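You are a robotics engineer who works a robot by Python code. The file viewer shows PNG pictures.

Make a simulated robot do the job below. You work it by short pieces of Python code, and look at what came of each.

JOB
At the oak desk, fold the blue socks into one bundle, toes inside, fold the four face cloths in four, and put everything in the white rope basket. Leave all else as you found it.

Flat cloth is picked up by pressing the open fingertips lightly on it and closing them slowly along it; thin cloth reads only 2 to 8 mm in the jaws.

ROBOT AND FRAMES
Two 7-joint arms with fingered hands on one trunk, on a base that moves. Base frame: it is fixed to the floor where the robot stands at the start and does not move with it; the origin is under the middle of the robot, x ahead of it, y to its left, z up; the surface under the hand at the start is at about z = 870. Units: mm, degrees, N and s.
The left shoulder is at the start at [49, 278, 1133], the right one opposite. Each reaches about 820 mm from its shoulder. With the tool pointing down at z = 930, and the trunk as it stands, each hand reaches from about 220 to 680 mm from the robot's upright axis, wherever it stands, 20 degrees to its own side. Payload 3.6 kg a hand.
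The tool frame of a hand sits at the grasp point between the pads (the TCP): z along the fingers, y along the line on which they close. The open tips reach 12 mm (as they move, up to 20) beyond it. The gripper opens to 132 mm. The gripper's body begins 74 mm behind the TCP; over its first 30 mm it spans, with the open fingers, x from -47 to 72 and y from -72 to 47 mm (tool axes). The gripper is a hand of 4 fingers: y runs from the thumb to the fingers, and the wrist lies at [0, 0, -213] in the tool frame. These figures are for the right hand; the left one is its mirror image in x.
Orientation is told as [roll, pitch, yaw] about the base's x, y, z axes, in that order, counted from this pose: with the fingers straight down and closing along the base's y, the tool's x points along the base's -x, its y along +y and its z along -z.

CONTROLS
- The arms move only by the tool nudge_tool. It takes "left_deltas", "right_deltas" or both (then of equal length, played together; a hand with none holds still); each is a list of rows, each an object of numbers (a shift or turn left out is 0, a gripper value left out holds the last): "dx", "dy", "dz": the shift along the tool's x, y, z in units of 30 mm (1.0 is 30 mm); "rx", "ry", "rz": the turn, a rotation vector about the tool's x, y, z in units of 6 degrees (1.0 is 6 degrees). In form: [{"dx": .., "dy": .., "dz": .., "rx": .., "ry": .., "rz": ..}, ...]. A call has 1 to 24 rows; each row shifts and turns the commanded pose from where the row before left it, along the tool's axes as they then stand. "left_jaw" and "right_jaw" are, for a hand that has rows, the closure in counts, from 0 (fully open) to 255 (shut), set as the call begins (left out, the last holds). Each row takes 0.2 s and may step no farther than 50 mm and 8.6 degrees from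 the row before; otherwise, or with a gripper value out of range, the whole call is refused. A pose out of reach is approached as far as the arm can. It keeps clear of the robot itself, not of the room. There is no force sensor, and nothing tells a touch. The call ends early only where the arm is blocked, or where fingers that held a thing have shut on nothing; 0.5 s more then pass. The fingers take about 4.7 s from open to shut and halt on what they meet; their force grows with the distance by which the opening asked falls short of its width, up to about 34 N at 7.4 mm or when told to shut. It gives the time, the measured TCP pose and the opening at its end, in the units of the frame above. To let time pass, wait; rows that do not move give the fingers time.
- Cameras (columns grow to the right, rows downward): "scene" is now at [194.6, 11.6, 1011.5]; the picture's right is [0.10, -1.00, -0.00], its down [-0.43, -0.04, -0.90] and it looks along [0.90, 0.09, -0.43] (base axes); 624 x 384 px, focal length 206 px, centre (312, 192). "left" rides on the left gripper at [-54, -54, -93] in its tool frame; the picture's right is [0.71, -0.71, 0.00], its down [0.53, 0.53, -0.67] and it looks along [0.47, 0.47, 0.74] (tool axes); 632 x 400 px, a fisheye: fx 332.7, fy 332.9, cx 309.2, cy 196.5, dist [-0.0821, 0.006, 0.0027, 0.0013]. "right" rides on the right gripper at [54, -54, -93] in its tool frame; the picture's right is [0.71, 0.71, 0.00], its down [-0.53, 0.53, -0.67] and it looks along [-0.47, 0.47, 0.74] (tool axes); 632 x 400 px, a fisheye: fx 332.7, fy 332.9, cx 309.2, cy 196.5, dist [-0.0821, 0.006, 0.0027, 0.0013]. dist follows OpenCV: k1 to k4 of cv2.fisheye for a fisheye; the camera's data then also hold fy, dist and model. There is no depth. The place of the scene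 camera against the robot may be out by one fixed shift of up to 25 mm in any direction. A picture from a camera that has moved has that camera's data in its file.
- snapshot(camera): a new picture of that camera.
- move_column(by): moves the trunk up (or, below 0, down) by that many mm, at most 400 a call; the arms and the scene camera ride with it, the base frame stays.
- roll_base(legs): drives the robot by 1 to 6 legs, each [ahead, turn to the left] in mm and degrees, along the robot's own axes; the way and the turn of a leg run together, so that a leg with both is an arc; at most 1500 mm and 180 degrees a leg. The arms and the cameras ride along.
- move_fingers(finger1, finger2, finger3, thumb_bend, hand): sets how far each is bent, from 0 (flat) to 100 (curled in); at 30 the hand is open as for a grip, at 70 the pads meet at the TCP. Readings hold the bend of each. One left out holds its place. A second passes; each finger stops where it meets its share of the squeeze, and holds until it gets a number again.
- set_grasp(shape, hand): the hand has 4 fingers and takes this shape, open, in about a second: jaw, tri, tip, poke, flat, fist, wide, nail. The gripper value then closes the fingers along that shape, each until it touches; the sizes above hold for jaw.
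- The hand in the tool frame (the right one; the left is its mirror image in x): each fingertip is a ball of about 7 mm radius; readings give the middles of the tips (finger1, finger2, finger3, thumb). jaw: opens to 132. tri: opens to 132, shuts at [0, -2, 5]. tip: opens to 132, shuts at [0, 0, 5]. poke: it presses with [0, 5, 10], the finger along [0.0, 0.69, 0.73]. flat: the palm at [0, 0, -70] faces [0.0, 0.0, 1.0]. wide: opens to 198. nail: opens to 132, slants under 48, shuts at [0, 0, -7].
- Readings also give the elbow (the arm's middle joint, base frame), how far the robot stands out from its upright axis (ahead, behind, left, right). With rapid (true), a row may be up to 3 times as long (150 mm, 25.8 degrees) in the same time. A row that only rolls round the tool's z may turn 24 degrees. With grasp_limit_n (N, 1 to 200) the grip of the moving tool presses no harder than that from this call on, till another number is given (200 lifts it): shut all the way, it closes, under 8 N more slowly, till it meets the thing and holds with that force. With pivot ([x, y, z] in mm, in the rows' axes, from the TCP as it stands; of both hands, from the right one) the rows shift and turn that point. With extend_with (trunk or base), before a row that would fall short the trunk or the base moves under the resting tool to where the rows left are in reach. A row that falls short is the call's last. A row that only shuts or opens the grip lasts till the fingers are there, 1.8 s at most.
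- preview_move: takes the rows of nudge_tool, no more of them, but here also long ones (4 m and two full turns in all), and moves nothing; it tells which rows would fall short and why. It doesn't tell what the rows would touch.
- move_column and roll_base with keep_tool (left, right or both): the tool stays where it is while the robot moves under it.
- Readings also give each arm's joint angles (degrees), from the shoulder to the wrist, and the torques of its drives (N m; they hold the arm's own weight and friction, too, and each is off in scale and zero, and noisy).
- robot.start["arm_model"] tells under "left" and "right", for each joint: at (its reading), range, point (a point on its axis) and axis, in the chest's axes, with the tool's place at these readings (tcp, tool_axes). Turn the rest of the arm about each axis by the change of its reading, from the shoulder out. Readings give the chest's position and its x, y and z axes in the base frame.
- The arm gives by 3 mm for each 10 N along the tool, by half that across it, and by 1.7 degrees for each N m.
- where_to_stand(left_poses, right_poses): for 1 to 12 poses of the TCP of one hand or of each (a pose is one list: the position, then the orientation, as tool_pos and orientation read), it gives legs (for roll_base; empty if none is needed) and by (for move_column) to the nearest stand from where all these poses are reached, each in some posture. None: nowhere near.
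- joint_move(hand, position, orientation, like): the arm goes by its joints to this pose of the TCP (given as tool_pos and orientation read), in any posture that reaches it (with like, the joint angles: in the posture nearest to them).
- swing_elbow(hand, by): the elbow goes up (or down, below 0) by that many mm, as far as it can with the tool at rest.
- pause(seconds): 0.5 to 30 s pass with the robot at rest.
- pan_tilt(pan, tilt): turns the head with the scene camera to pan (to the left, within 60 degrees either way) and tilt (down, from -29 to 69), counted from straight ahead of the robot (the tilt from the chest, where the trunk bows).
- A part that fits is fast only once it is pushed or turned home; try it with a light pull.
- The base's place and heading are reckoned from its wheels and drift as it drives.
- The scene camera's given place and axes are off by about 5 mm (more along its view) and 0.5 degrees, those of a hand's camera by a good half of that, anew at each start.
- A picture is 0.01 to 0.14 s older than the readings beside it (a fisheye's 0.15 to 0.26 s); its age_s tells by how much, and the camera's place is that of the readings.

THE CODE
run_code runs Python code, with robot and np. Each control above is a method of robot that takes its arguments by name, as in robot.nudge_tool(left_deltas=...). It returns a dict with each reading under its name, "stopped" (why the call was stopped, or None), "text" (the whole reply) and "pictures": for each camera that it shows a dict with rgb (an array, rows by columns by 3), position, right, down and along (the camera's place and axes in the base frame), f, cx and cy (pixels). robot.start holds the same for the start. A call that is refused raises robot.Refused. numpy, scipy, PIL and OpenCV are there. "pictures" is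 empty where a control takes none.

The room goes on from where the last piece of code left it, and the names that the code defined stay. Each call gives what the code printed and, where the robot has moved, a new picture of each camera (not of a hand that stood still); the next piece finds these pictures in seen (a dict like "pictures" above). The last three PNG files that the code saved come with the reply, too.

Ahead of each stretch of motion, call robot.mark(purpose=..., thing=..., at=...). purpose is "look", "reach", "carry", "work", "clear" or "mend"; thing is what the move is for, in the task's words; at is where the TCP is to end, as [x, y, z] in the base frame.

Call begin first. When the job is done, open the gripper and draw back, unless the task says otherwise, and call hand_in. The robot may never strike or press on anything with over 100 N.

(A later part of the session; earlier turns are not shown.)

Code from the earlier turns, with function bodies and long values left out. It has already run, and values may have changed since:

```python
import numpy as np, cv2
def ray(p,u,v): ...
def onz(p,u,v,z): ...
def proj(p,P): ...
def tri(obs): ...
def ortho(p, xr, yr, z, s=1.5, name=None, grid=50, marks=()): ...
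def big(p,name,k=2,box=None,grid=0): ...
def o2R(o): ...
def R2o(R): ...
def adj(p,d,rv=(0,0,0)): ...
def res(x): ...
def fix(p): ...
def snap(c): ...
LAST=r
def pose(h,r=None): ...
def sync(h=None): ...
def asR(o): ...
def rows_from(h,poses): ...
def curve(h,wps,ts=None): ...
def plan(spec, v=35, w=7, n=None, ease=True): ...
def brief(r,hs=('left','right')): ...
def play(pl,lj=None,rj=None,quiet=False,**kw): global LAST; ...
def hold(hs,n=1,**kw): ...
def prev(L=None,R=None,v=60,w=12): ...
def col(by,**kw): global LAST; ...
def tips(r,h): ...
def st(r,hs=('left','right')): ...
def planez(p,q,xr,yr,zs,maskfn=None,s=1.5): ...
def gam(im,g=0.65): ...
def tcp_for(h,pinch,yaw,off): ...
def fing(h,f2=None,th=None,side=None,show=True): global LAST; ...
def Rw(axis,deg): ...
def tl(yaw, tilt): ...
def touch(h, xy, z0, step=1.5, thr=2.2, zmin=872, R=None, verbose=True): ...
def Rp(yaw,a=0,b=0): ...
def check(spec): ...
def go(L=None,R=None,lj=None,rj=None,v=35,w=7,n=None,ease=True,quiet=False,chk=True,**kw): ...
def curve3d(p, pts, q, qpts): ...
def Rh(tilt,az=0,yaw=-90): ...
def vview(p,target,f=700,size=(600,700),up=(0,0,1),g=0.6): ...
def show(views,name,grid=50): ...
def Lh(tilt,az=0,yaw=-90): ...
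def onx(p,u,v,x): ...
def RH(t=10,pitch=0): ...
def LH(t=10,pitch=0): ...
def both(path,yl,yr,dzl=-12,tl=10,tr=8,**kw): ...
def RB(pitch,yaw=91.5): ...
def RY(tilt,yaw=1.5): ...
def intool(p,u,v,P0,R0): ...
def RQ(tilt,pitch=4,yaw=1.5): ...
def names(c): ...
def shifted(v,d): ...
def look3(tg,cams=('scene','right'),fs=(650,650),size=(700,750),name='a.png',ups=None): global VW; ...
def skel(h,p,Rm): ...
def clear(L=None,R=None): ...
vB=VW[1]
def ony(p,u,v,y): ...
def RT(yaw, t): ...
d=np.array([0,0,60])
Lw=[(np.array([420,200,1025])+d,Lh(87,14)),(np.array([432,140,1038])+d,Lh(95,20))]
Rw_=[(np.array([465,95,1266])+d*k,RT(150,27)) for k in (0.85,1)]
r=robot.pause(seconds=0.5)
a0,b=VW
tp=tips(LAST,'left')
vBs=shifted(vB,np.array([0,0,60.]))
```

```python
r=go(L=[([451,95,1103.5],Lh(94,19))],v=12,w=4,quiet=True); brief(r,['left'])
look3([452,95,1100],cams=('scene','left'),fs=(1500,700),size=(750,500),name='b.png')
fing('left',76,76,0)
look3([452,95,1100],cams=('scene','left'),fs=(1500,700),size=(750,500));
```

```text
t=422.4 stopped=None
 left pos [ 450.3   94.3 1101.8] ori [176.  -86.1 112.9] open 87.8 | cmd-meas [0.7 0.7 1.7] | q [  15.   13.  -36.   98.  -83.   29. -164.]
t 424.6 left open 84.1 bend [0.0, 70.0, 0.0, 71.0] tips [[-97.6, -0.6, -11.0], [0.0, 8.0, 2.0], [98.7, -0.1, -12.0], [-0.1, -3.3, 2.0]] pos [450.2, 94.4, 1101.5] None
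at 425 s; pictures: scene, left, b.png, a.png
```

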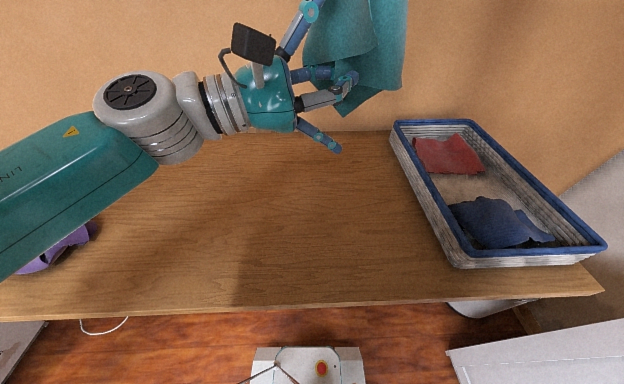

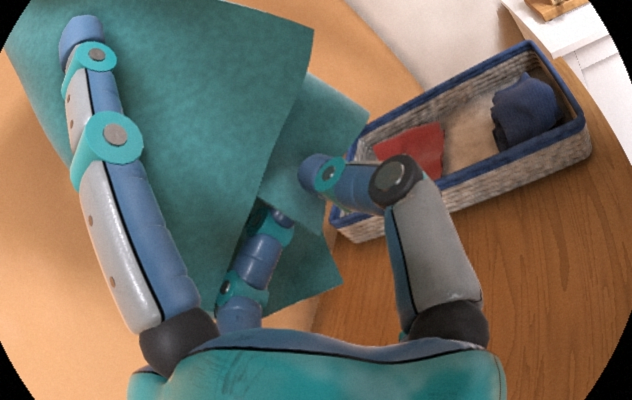

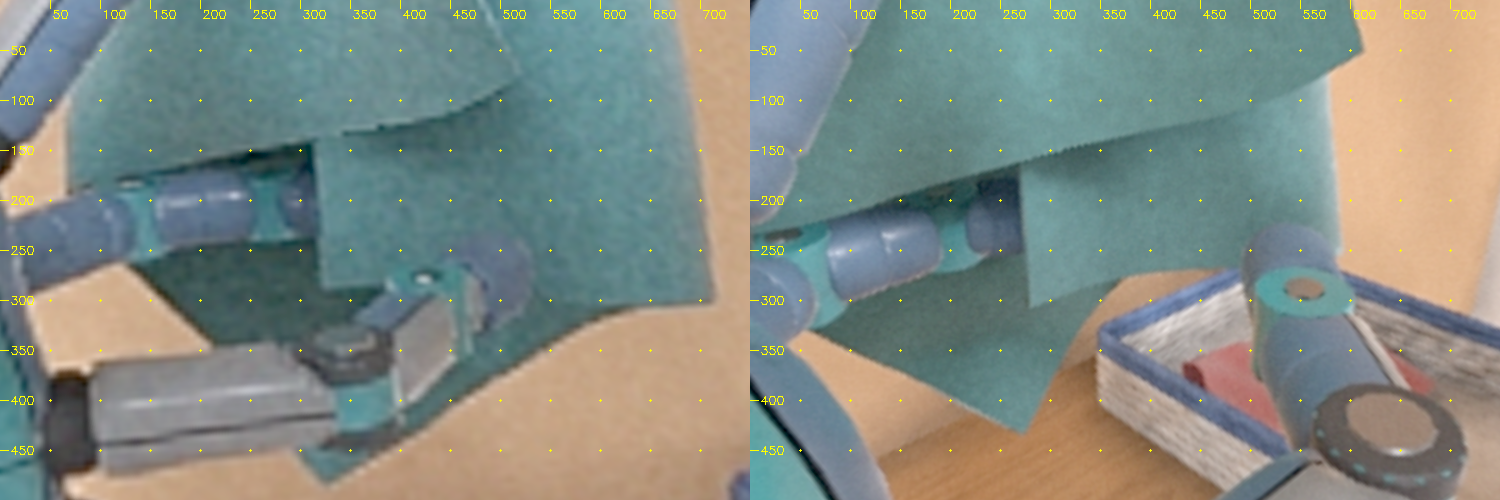

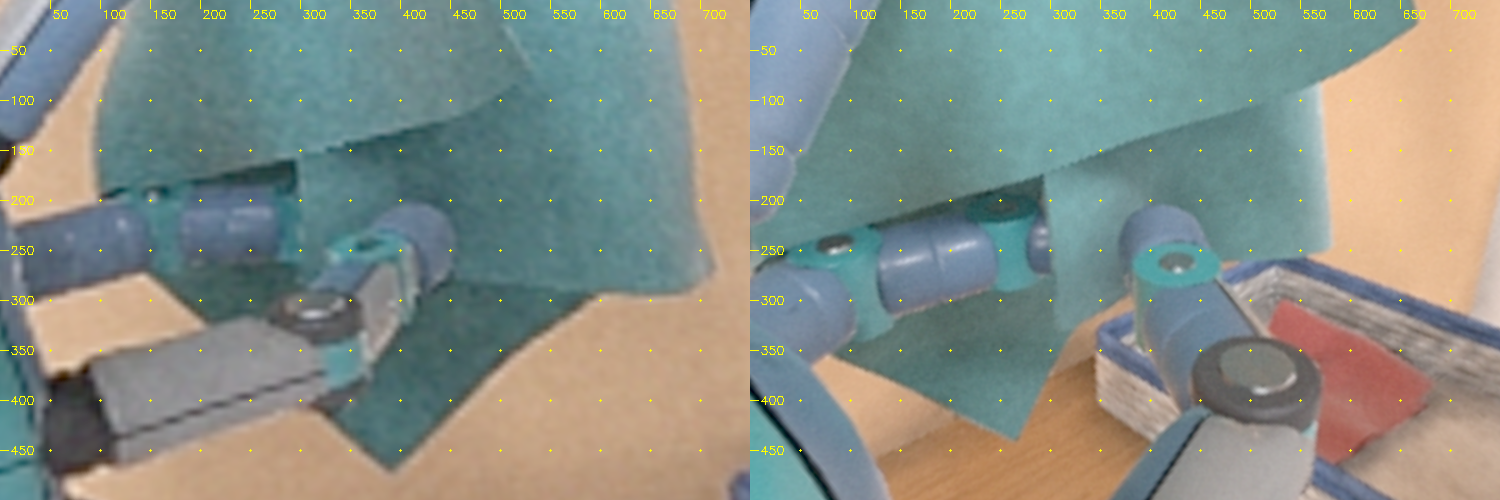

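```python
Lw=[([432,92,1101],Lh(90,14)),([408,100,1100],Lh(85,8)),([395,130,1103],Lh(78,3))]
Rw_=[([465,92,1315],RT(125,5)),([462,88,1300],RT(100,-22)),([450,80,1290],RT(85,-45))]
o=clear(Lw,Rw_)
robot.mark(purpose='work',thing='green face cloth',at=[450,80,1290])
r=go(L=Lw,R=Rw_,v=20,w=6.5,quiet=True); r=robot.pause(seconds=0.6); brief(r)
look3([440,100,1100],cams=('scene','left','right'),fs=(650,400,450),size=(560,700),ups=[(0,0,1),(0,0,1),(1,0,0)]);
```

```text
min gap 84  max TCP distance 222  lowest z 992
t=430.3 stopped=None
 left pos [ 393.8  129.1 1101.5] ori [ -0.7 -77.6 -86.6] open 84.1 | cmd-meas [1.2 0.9 1.5] | q [  23.   29.  -42.  110.  -89.   42. -142.]
 right pos [ 449.8   78.8 1290.2] ori [ -0.2 -44.9  85. ] open 84.8 | cmd-meas [ 0.2  1.2 -0.2] | q [  85.   64.  -67.  114.  116.  -50. -112.]
at 431 s; pictures: scene, right, left, a.png
```

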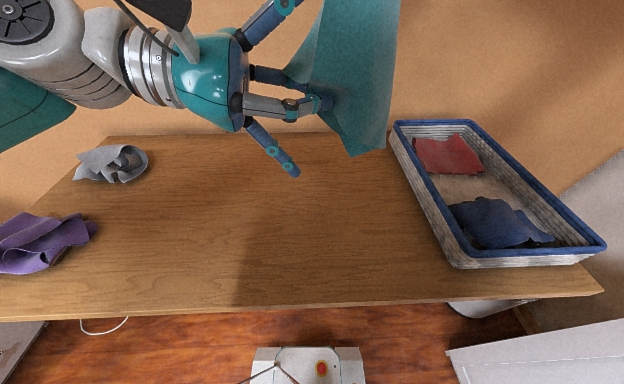

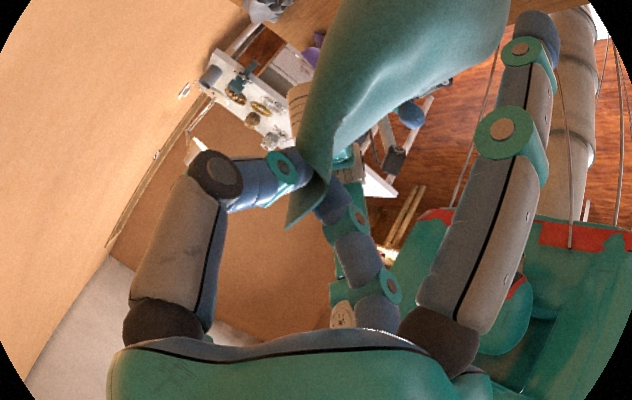

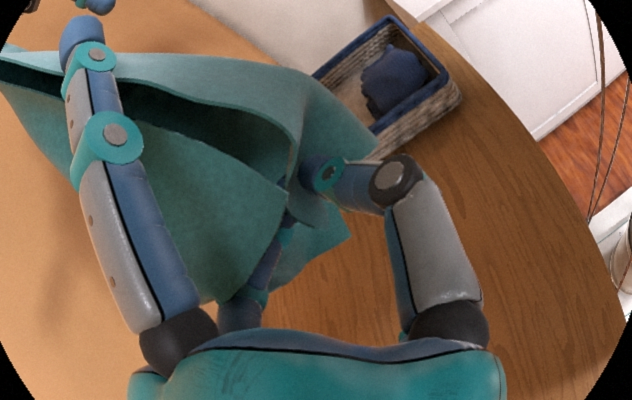

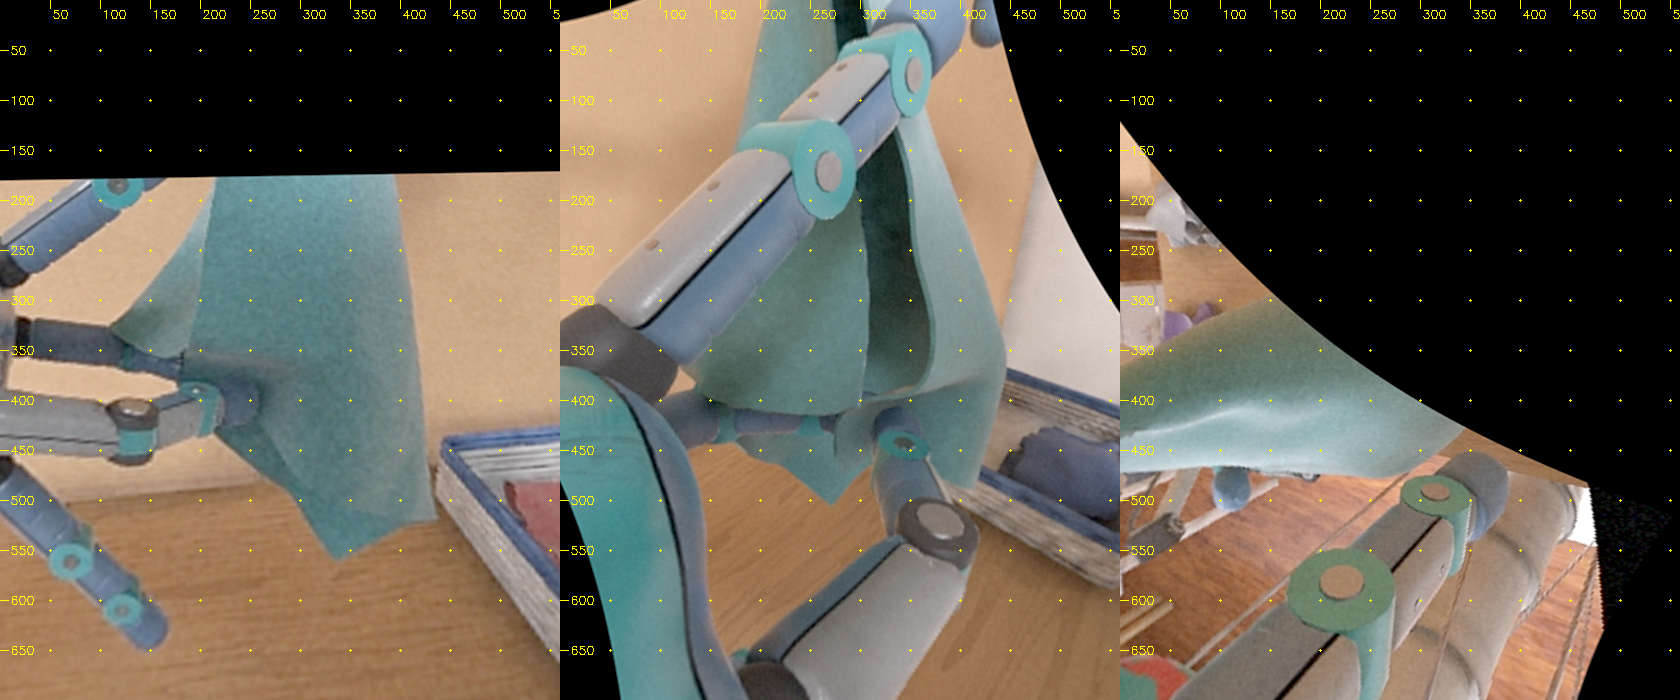

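```python
Lw=[([385,175,1108],Lh(68)),([383,225,1128],Lh(48)),([388,256,1167],Lh(19))]
Rw_=[([438,62,1262],RT(88,-42)),([418,45,1215],RT(90,-32)),([385,36,1165],RT(90,-19))]
o=clear(Lw,Rw_)
robot.mark(purpose='work',thing='green face cloth',at=[385,36,1165])
if o[:,0].min()>11:
    r=go(L=Lw,R=Rw_,v=22,w=7,quiet=True); r=robot.pause(seconds=0.5); brief(r)
    ps=snap('scene'); v1=vview(ps,[385,145,1050],f=500,size=(800,750)); show([v1],'a.png')
```

```text
min gap 20  max TCP distance 220  lowest z 1001
t=434.8 stopped=None
 left pos [ 387.6  254.9 1165.9] ori [  0.1 -18.9 -90.3] open 84.1 | cmd-meas [0.4 1.1 1.1] | q [ 61.  46. -48. 124. -95.  89. -96.]
 right pos [ 385.3   35.7 1164.1] ori [ -0.1 -19.   89.9] open 84.8 | cmd-meas [-0.3  0.3  0.9] | q [ 88.  60. -82. 126.  97. -60. -98.]
at 435 s; pictures: scene, right, left, a.png
```

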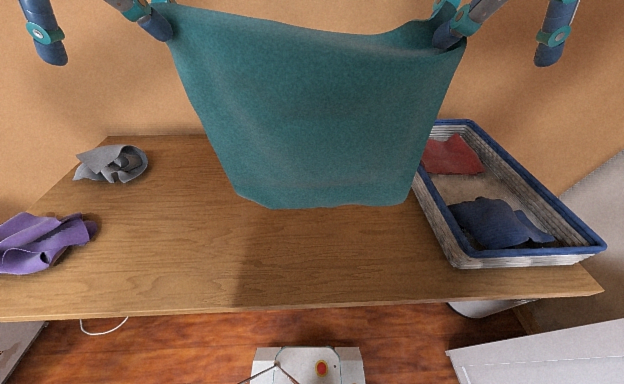

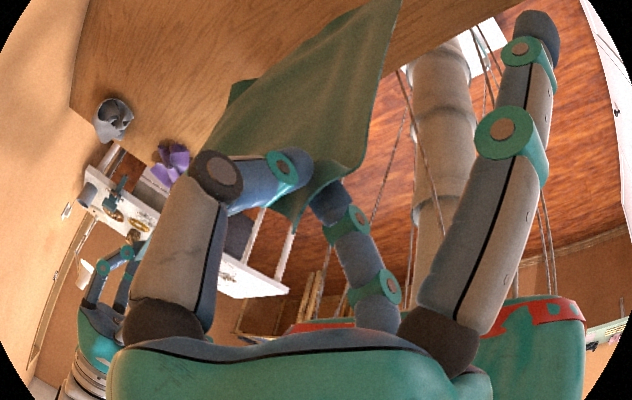

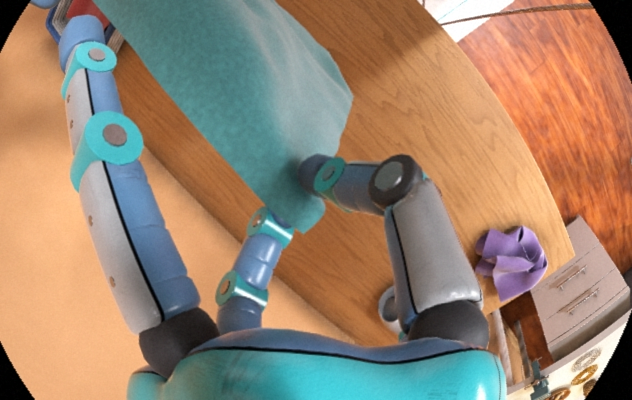

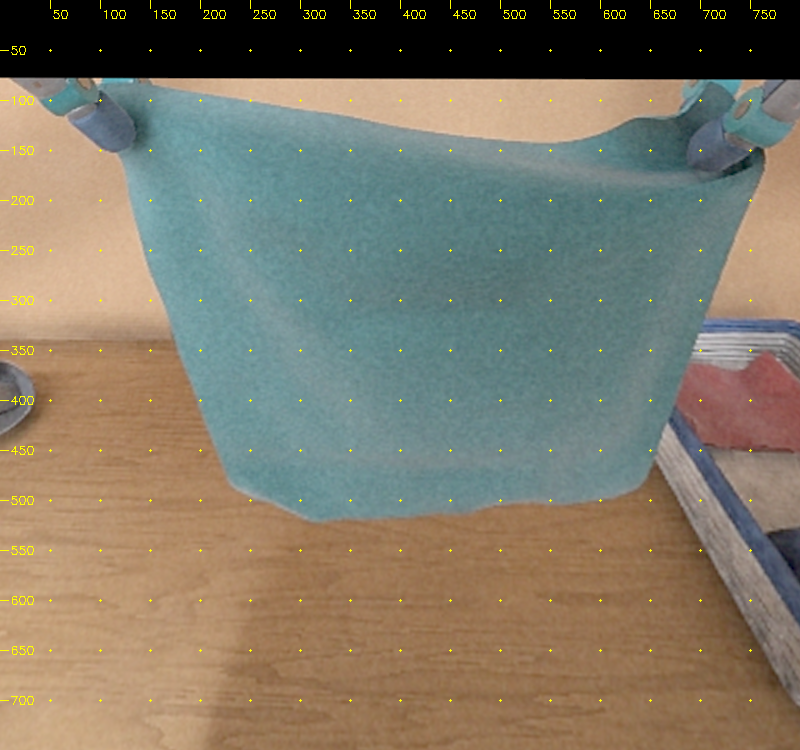

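```python
pr=snap('right'); pl=snap('left'); ps=snap('scene')
v1=vview(ps,[385,145,1000],f=650,size=(700,600)); v2=vview(pr,[385,145,980],f=650,size=(600,600),up=(-1,0,0)); v3=vview(pl,[385,145,980],f=650,size=(500,600),up=(1,0,0))
show([v1,v2,v3],'a.png'); print(pr['position'],pl['position'])
```

```text
[ 439.1  -45.5 1233.4] [ 334.3  232.9 1270.4]
at 437 s; pictures: a.png
```

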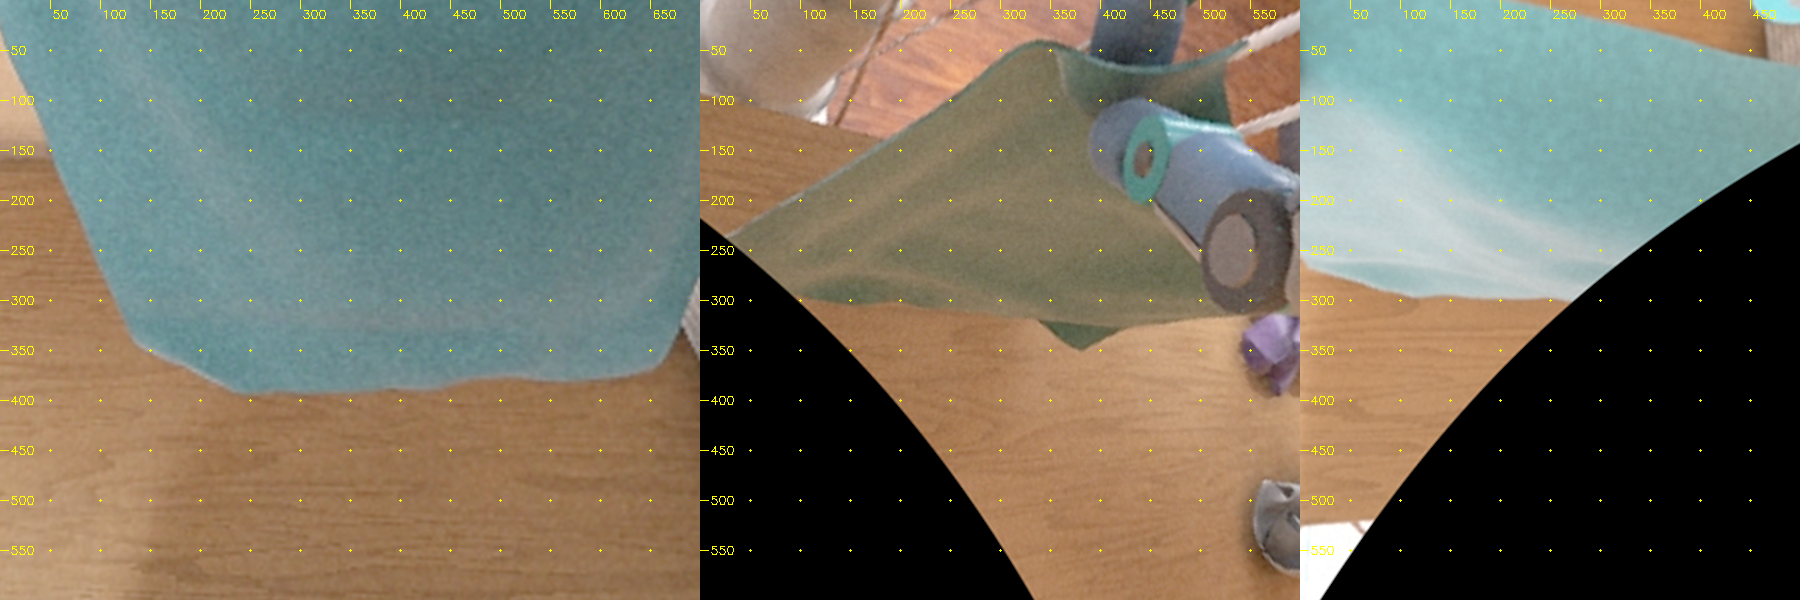

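```python
print([onx(v1,*q,385) for q in [(240,391),(450,384),(650,370)]])
def RF(t,p,yaw=90): return Rw([0,1,0],-p)@Rw([1,0,0],t)@o2R([0,0,yaw])
path=[(358,1140,0,35),(354,1107,0,45),(385,1094,2,48),(430,1080,6,48),(490,1038,11,48),(552,990,15,46)]
Lw=[([x+3,257,z+2],LH(16,p)) for x,z,p,t in path]; Rw_=[([x,35,z],RF(t,p)) for x,z,p,t in path]
o=clear(Lw,Rw_)
robot.mark(purpose='work',thing='green face cloth',at=[552,35,990])
r=go(L=Lw,R=Rw_,v=22,w=6,quiet=True); brief(r)
ps=snap('scene'); ortho(ps,(340,620),(-30,320),871,s=3,name='a.png')
```

```text
[array([385. , 200.8, 933. ]), array([385. ,  96. , 944.3]), array([385. ,   4.4, 959.8])]
min gap 22  max TCP distance 222  lowest z 918
t=440.9 stopped=None
 left pos [554.2 255.7 990.3] ori [ 15.7 -15.4 -94.5] open 84.1 | cmd-meas [0.8 1.3 1.7] | q [  54.   34.  -62.   87. -121.   65. -123.]
 right pos [553.1  35.2 989.4] ori [-21.3 -43.9 105.2] open 84.8 | cmd-meas [-1.1 -0.2  0.6] | q [  53.   44.  -71.   79.  111.  -35. -168.]
at 441 s; pictures: scene, right, left, a.png
```

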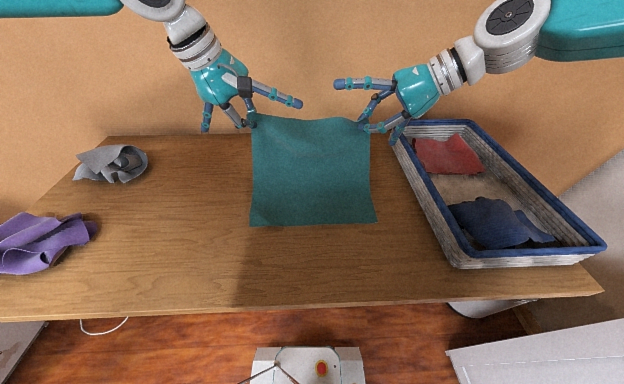

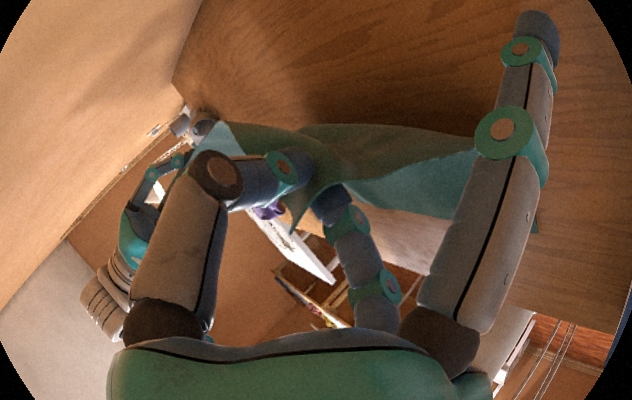

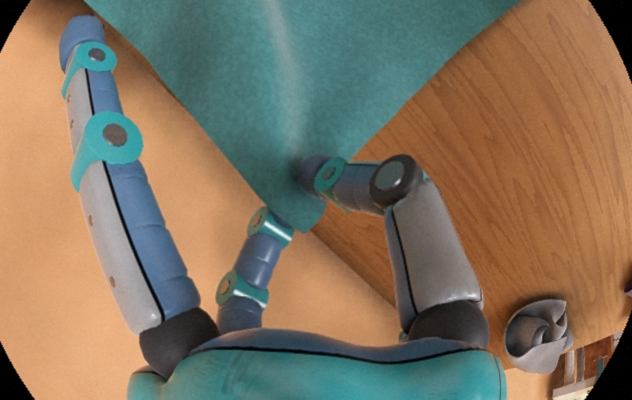

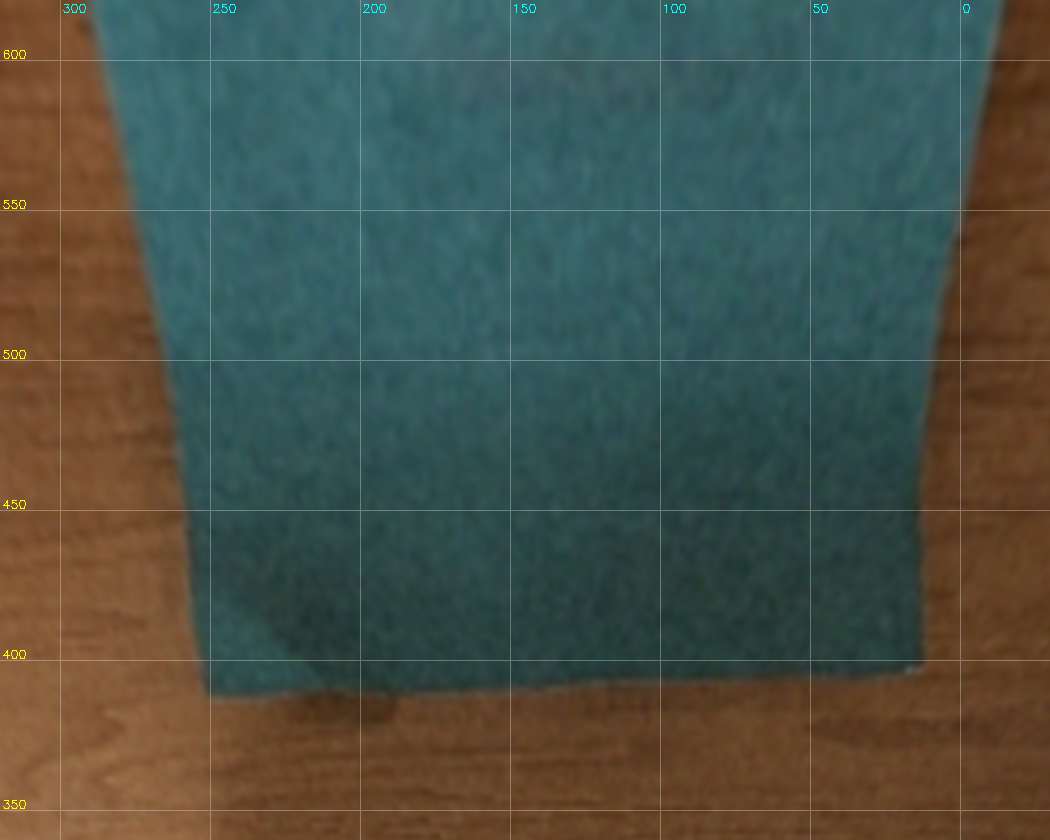

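```python
def marktips(ps,hs=('left','right'),f=1800,size=(500,400)):
    vs=[]
    for h in hs:
        tp=tips(LAST,h); v=vview(ps,(tp[1]+tp[3])/2,f=f,size=size); im=np.ascontiguousarray(v['rgb'])
        for t_ in tp:
            u=proj(v,t_); rr=7*f/np.linalg.norm(t_-v['position'])
            cv2.circle(im,(int(u[0]),int(u[1])),int(rr),(255,0,0),1)
        v['rgb']=im; vs.append(v)
    return vs
show(marktips(ps,f=1500,size=(750,450)),'a.png')
for az in (50,40,30,20):
    Fin=lambda p,k: Rw([0,0,1],az*k)@Rw([0,1,0],-p)@o2R([0,0,90])
    Rw_=[([524,32,978],RF(42,20)),([474,28,950],Rw([0,0,1],az*0.35)@RF(24,30)),([434,25,917],Rw([0,0,1],az*0.8)@RF(8,40)),([413,24,894],Fin(43,1))]
    try: check({'right':Rw_}); print(az,'ok'); clear(None,Rw_)
    except RuntimeError as e: print(az,str(e)[:200])
```

```text
50 ok
min gap 59  max TCP distance 290  lowest z 876
40 ok
min gap 59  max TCP distance 290  lowest z 876
30 ok
min gap 59  max TCP distance 290  lowest z 876
20 ok
min gap 59  max TCP distance 290  lowest z 876
at 441 s; pictures: scene, a.png
```

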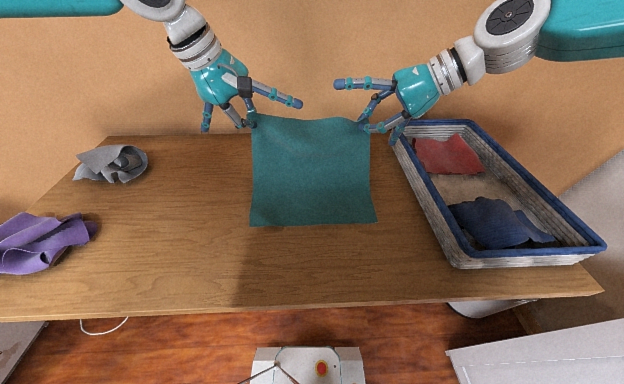

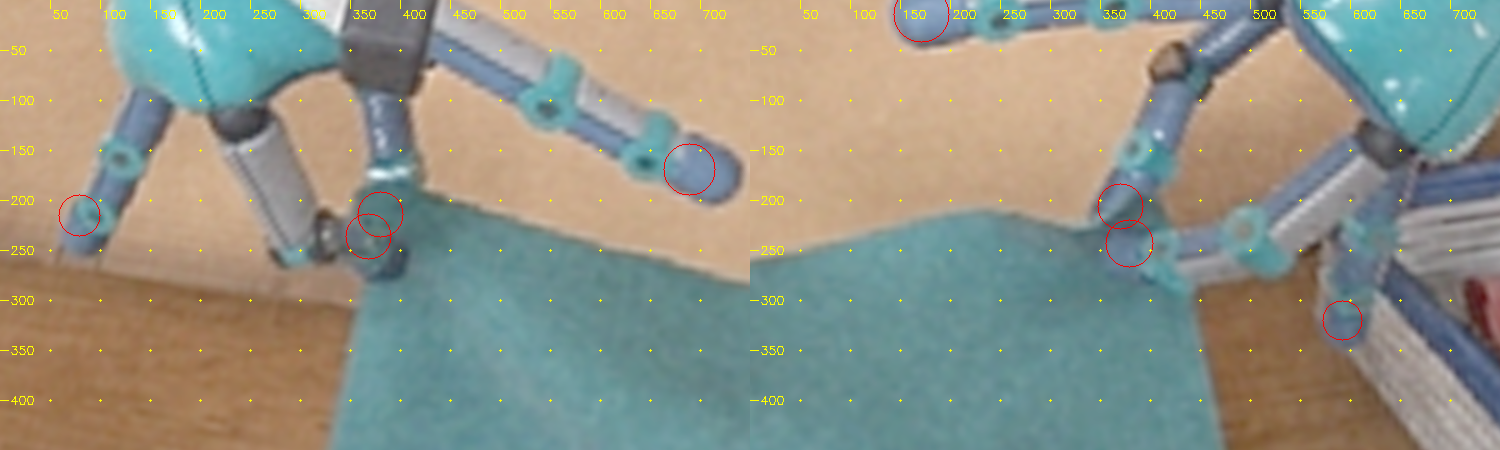

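```python
az=48
Rw_=[([524,32,978],RF(42,20)),([474,28,950],Rw([0,0,1],az*0.35)@RF(24,30)),([434,25,917],Rw([0,0,1],az*0.8)@RF(8,40)),([413,24,894],Rw([0,0,1],az)@RF(0,43))]
Lw=[([522,254,981],LH(14,20)),([470,251,953],LH(9,30)),([429,250,921],LH(5,38)),([408,249,898],LH(3,42))]
o=clear(Lw,Rw_)
robot.mark(purpose='work',thing='green face cloth',at=[413,24,894])
if o[:,0].min()>8:
    r=go(L=Lw,R=Rw_,v=18,w=6,quiet=True); brief(r)
    ps=snap('scene'); ortho(ps,(340,580),(-30,320),873,s=3,name='a.png')
```

```text
min gap 43  max TCP distance 225  lowest z 876
t=444.1 stopped=None
 left pos [407.3 248.4 896.8] ori [ 42.2  -2.2 -92.4] open 84.1 | cmd-meas [0.7 0.6 1.2] | q [  78.   14. -130.  108. -164.   76.  -32.]
 right pos [413.4  23.9 893.8] ori [-43.4  -0.1 137.7] open 84.8 | cmd-meas [-0.4  0.1  0.2] | q [  36.   49.  -82.  109.    8.  -33. -128.]
at 444 s; pictures: scene, right, left, a.png
```

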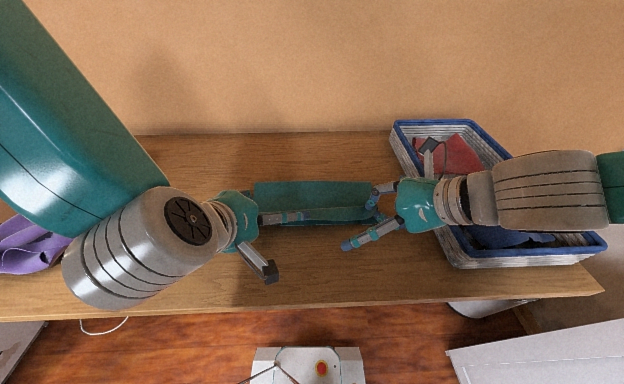

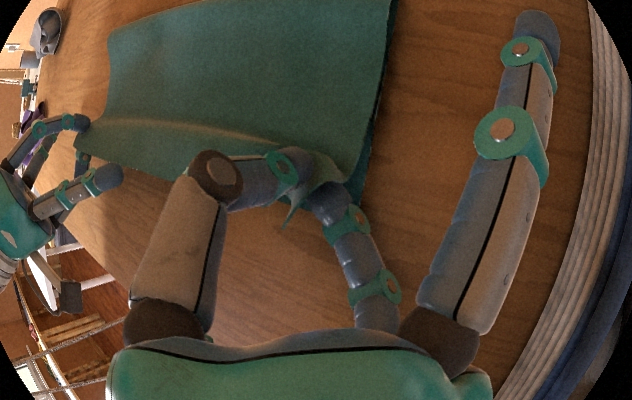

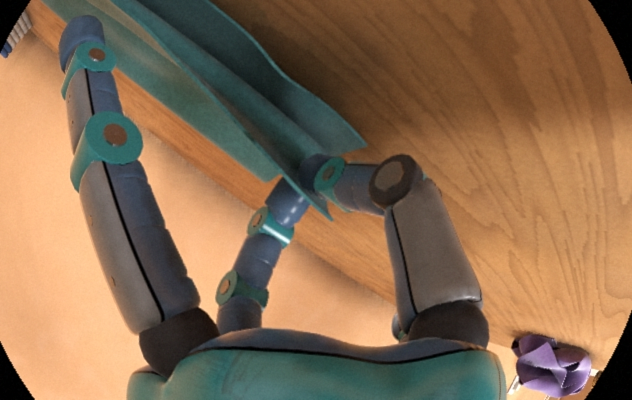

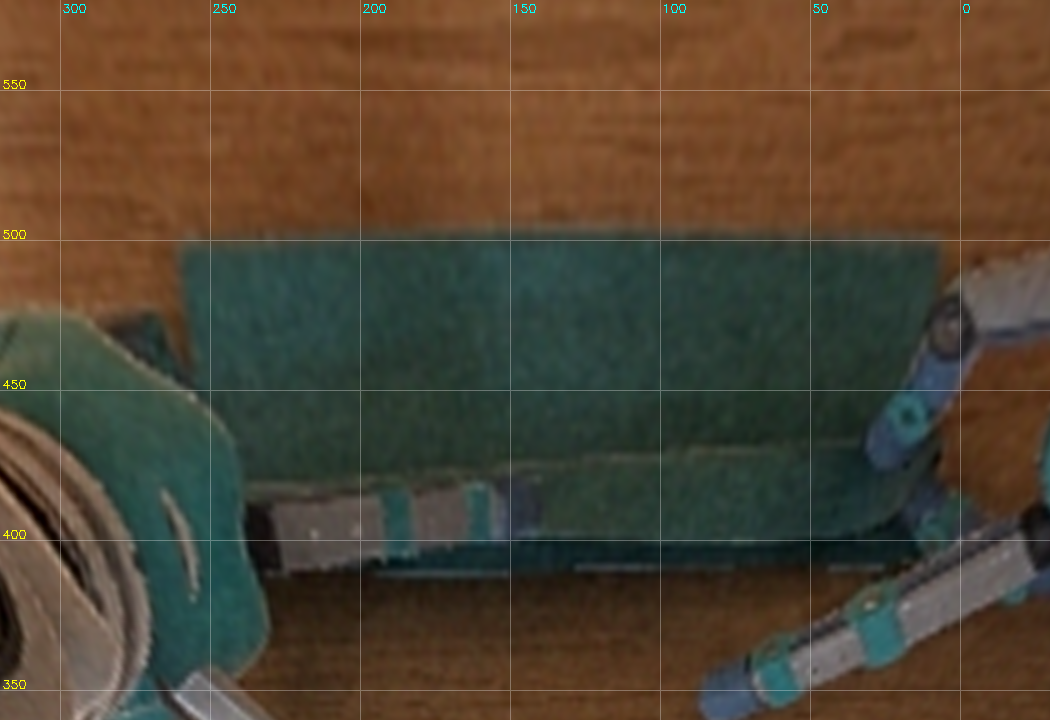

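```python
robot.mark(purpose='clear',thing='green face cloth',at=[440,125,985])
fing('right',68,56,0,show=False); fing('left',56,67,0,show=False)
RF_=Rw([0,0,1],az)@RF(0,43)
Rw_=[([395,4,900],RF_),([381,-12,934],RF_),([395,30,990],Rw([0,0,1],10)@RF(10,20,80)),([435,118,990],Rp(2))]
Lw=[([382,250,904],LH(3,42)),([362,256,938],LH(3,40)),([385,320,1005],LH(2,22)),([470,480,1020],Rp(-70))]
o=clear(Lw,Rw_)
r=go(L=Lw,R=Rw_,v=32,w=8,quiet=True); brief(r)
ps=snap('scene'); ortho(ps,(340,580),(-30,320),873,s=3,name='a.png')
```

```text
min gap 75  max TCP distance 365  lowest z 878
t=451.5 stopped=None
 left pos [ 470.3  479.8 1019.6] ori [ -0.1   0.1 -70.2] open 85.3 | cmd-meas [-0.3  0.2  0.4] | q [  93.   62. -122.  102.  -82.   46. -110.]
 right pos [434.9 118.7 989.4] ori [0.1 0.1 2. ] open 89.2 | cmd-meas [ 0.1 -0.7  0.6] | q [  47.   12.  -52.   89.   46. -104.  -25.]
at 451 s; pictures: scene, right, left, a.png
```

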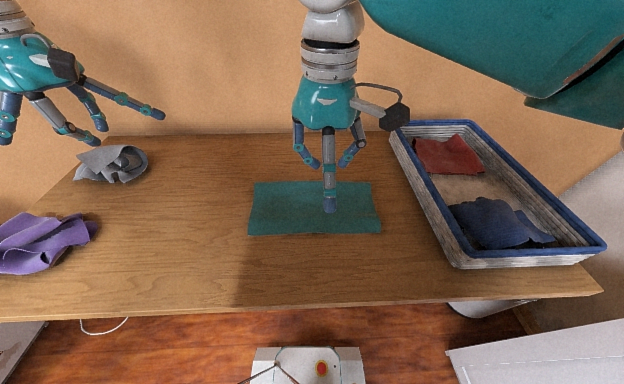

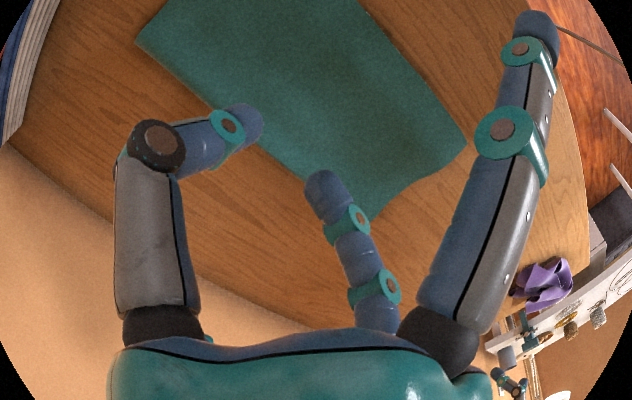

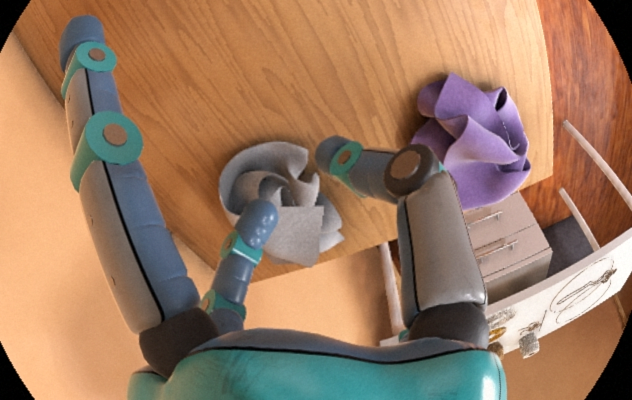

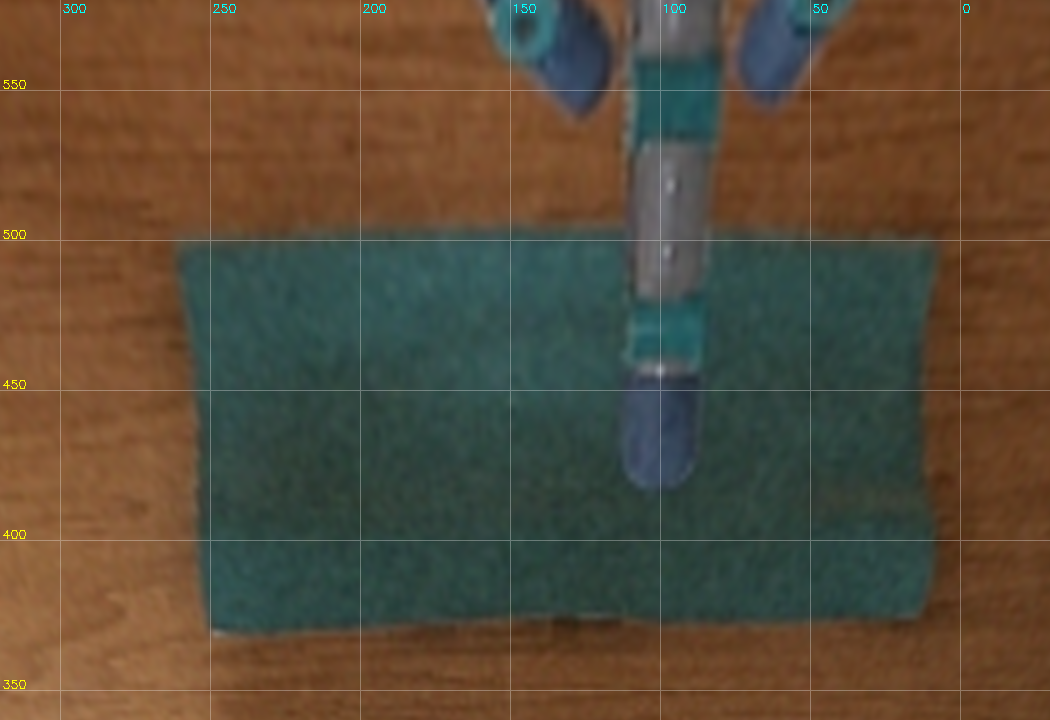

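```python
robot.mark(purpose='reach',thing='green face cloth',at=[437,133,879])
fing('right',56,56,0,show=False)
r=go(R=[([437,131,930],Rp(1.2)),([437,133,895],Rp(1.2)),([437,133,879],Rp(1.2))],v=20,quiet=True); st(r,['right'])
if r['right_tool_pos'][2]-879<1.5:
    r=touch('right',(437,133),878,step=1,thr=1.8,zmin=876)
fing('right',76,76,0)
look3([437,133,885],cams=('scene','right'),fs=(1100,400),size=(750,550));
```

```text
right cmd z 879.0 meas [437.9 133.5 881.5] ori [ 0.  -0.4  1. ] open 89.2 tips [ 0.2 28.8  4.8] [ -0.2 -29.9   5.4] tq [8.76, -1.63, 1.74, 1.5, 0.02, 0.16, 0.11]
t 455.3 right open 84.6 bend [0.0, 66.0, 4.0, 72.0] tips [[97.3, -0.6, -10.8], [0.7, 13.4, 5.3], [-97.9, 0.0, -11.4], [0.2, -4.4, 3.9]] pos [438.4, 135.0, 881.5] None
at 455 s; pictures: scene, right, a.png
```

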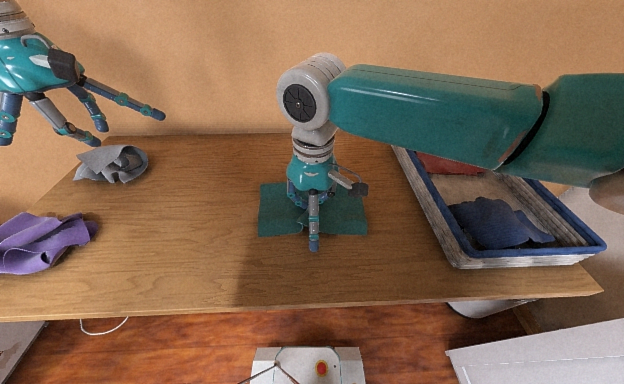

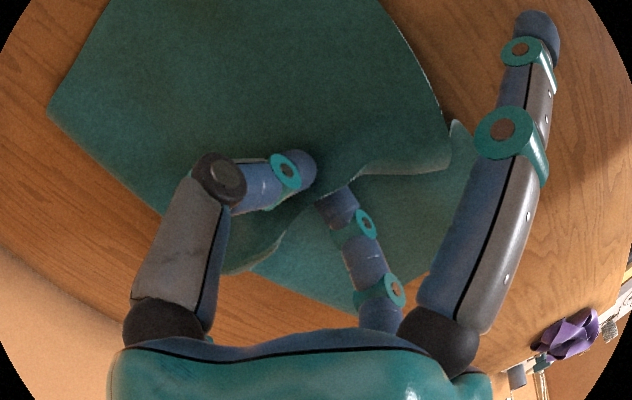

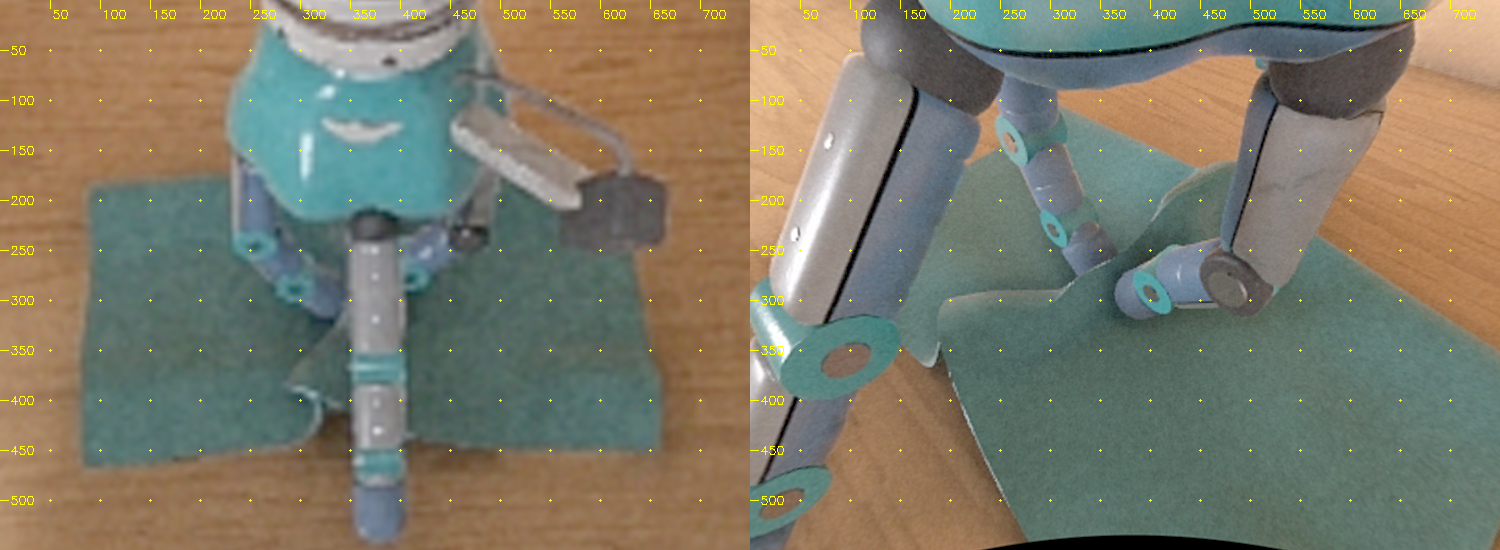

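```python
robot.mark(purpose='work',thing='green face cloth',at=[520,50,1020])
r=go(R=[([437,133,930],Rp(1.2)),([442,128,995],Rp(1.2)),([520,50,1020],RQ(3,2))],v=20,quiet=True); brief(r,['right'])
look3([520,50,965],cams=('scene','right'),fs=(1200,400),size=(750,600));
```

```text
t=459.1 stopped=None
 right pos [ 520.1   49.9 1018.9] ori [ 2.9 -2.1  1.2] open 84.8 | cmd-meas [-0.1  0.1  1.1] | q [  51.   20.  -44.   82.   50. -100.  -38.]
at 460 s; pictures: scene, right, a.png
```

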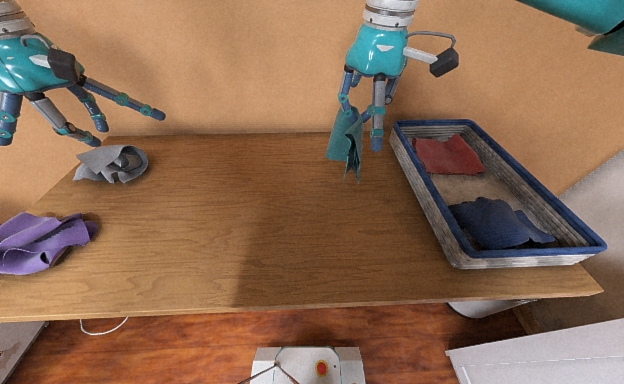

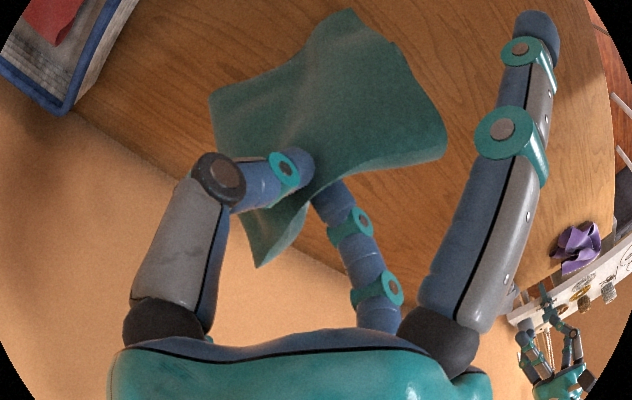

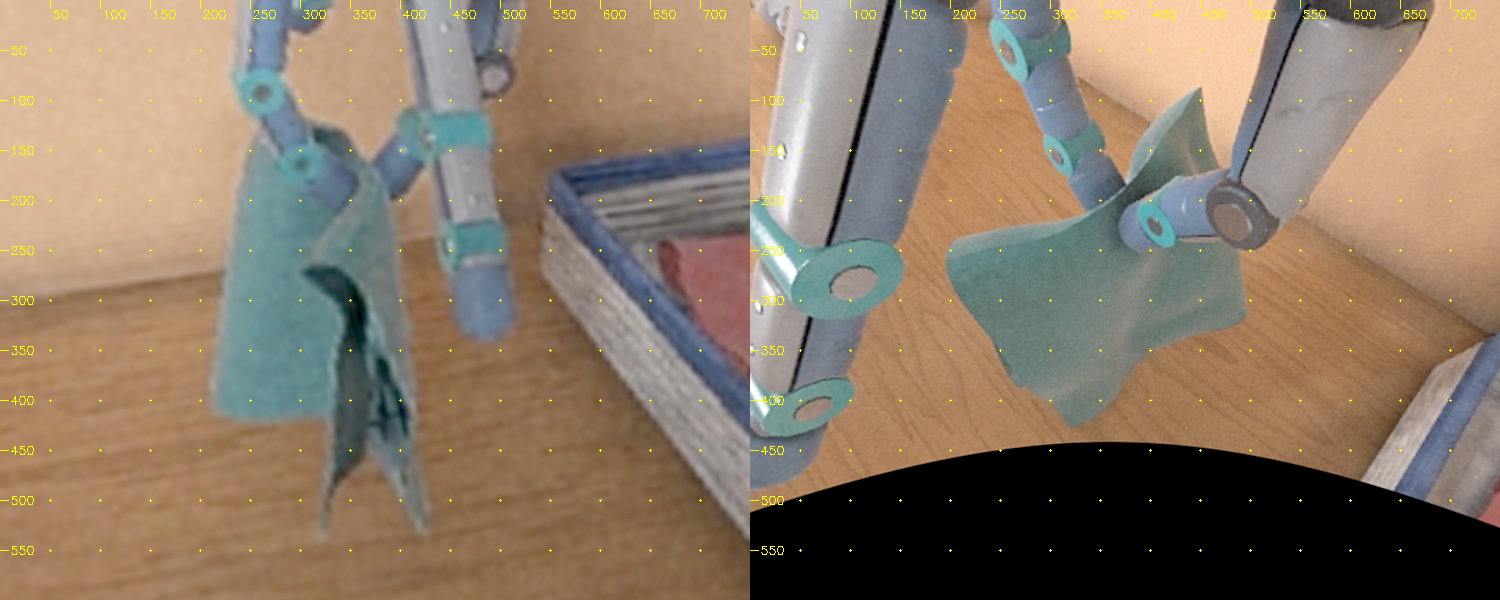

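```python
robot.mark(purpose='carry',thing='green face cloth',at=[579,-218,927])
wp=[([570,-15,1003],RQ(4)),([576,-50,986],RQ(10)),([578,-92,965],RQ(22)),([579,-132,947],RQ(32)),([579,-175,935],RQ(32)),([579,-219,927],RQ(30))]
r=go(R=wp,v=20,w=6,quiet=True); brief(r,['right'])
look3([570,-180,890],cams=('scene','right'),fs=(1500,380),size=(800,600));
```

```text
t=464.6 stopped=None
 right pos [ 578.  -218.4  925.8] ori [30.2 -4.9  1.3] open 84.6 | cmd-meas [ 1.  -0.6  1.2] | q [  44.   35.  -22.   34.   78.  -79. -107.]
at 465 s; pictures: scene, right, a.png
```

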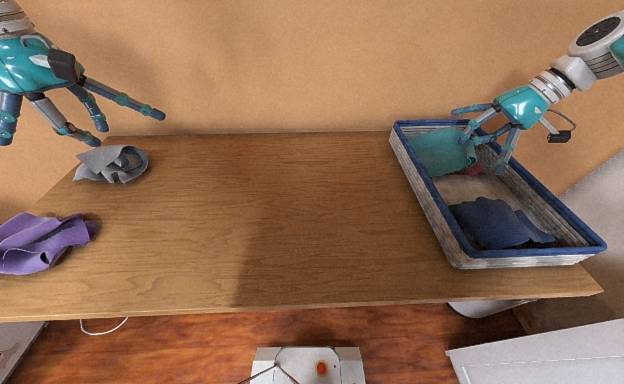

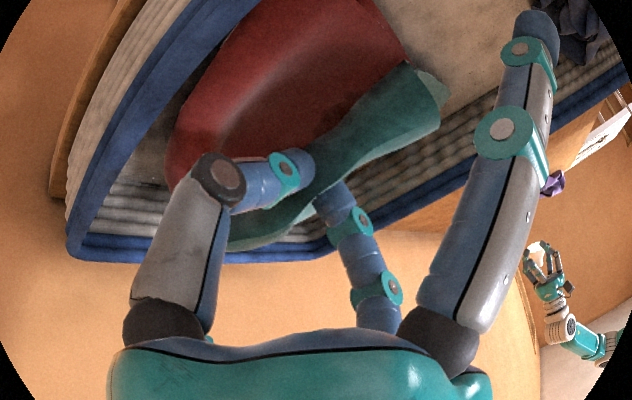

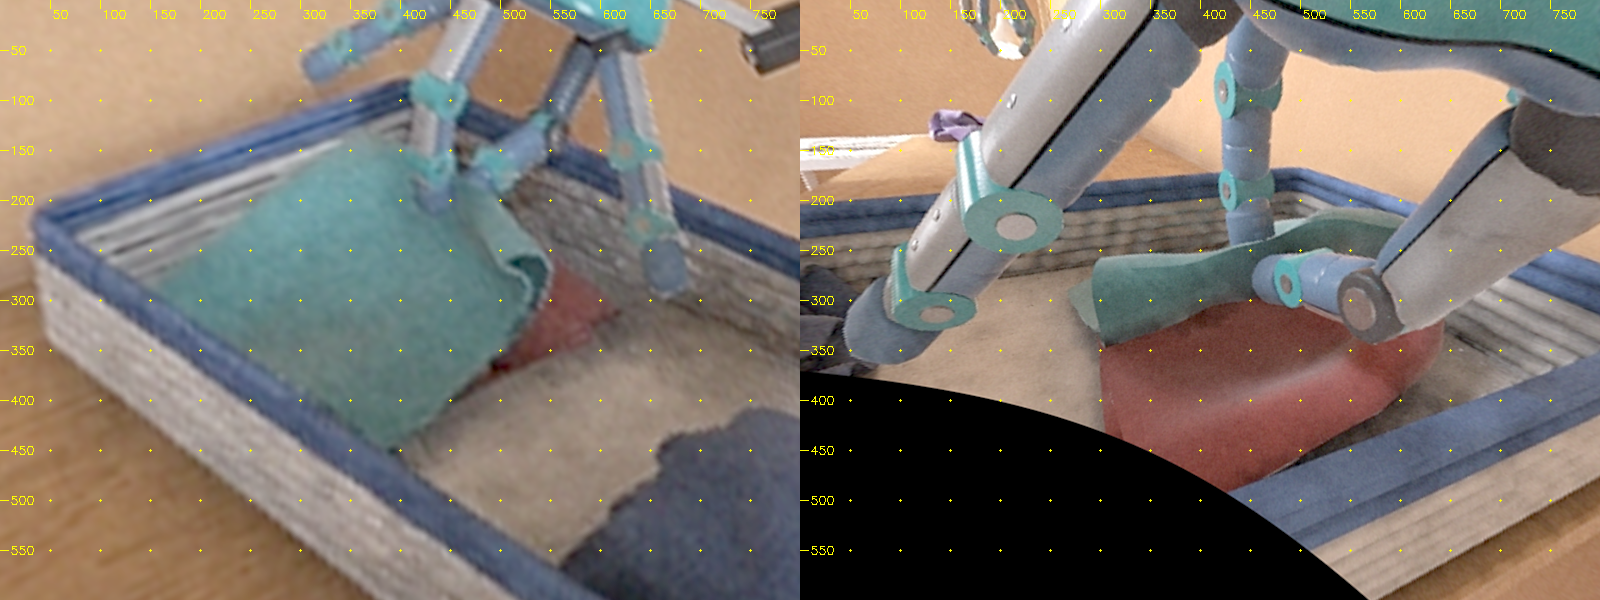

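```python
r=go(R=[([579,-224,925],RQ(38))],v=10,w=5,quiet=True)
robot.mark(purpose='clear',thing='green face cloth',at=[505,-185,1035])
fing('right',60,74,0,show=False)
r=go(R=[([579,-237,934],RQ(36)),([573,-243,960],RQ(28)),([545,-225,1002],RQ(15)),([505,-185,1035],RQ(5,0))],v=22,w=6,quiet=True)
brief(r,['right'])
look3([570,-180,885],cams=('scene','right'),fs=(1500,700),size=(800,600),ups=[(0,0,1),(1,0,0)]);
```

```text
t=468.8 stopped=None
 right pos [ 503.9 -177.9 1032.8] ori [ 2.7 -0.4  1.3] open 84.3 | cmd-meas [ 1.1 -7.1  2.2] | q [ 38.  48. -32.  93.  63. -99. -56.]
at 469 s; pictures: scene, right, a.png
```

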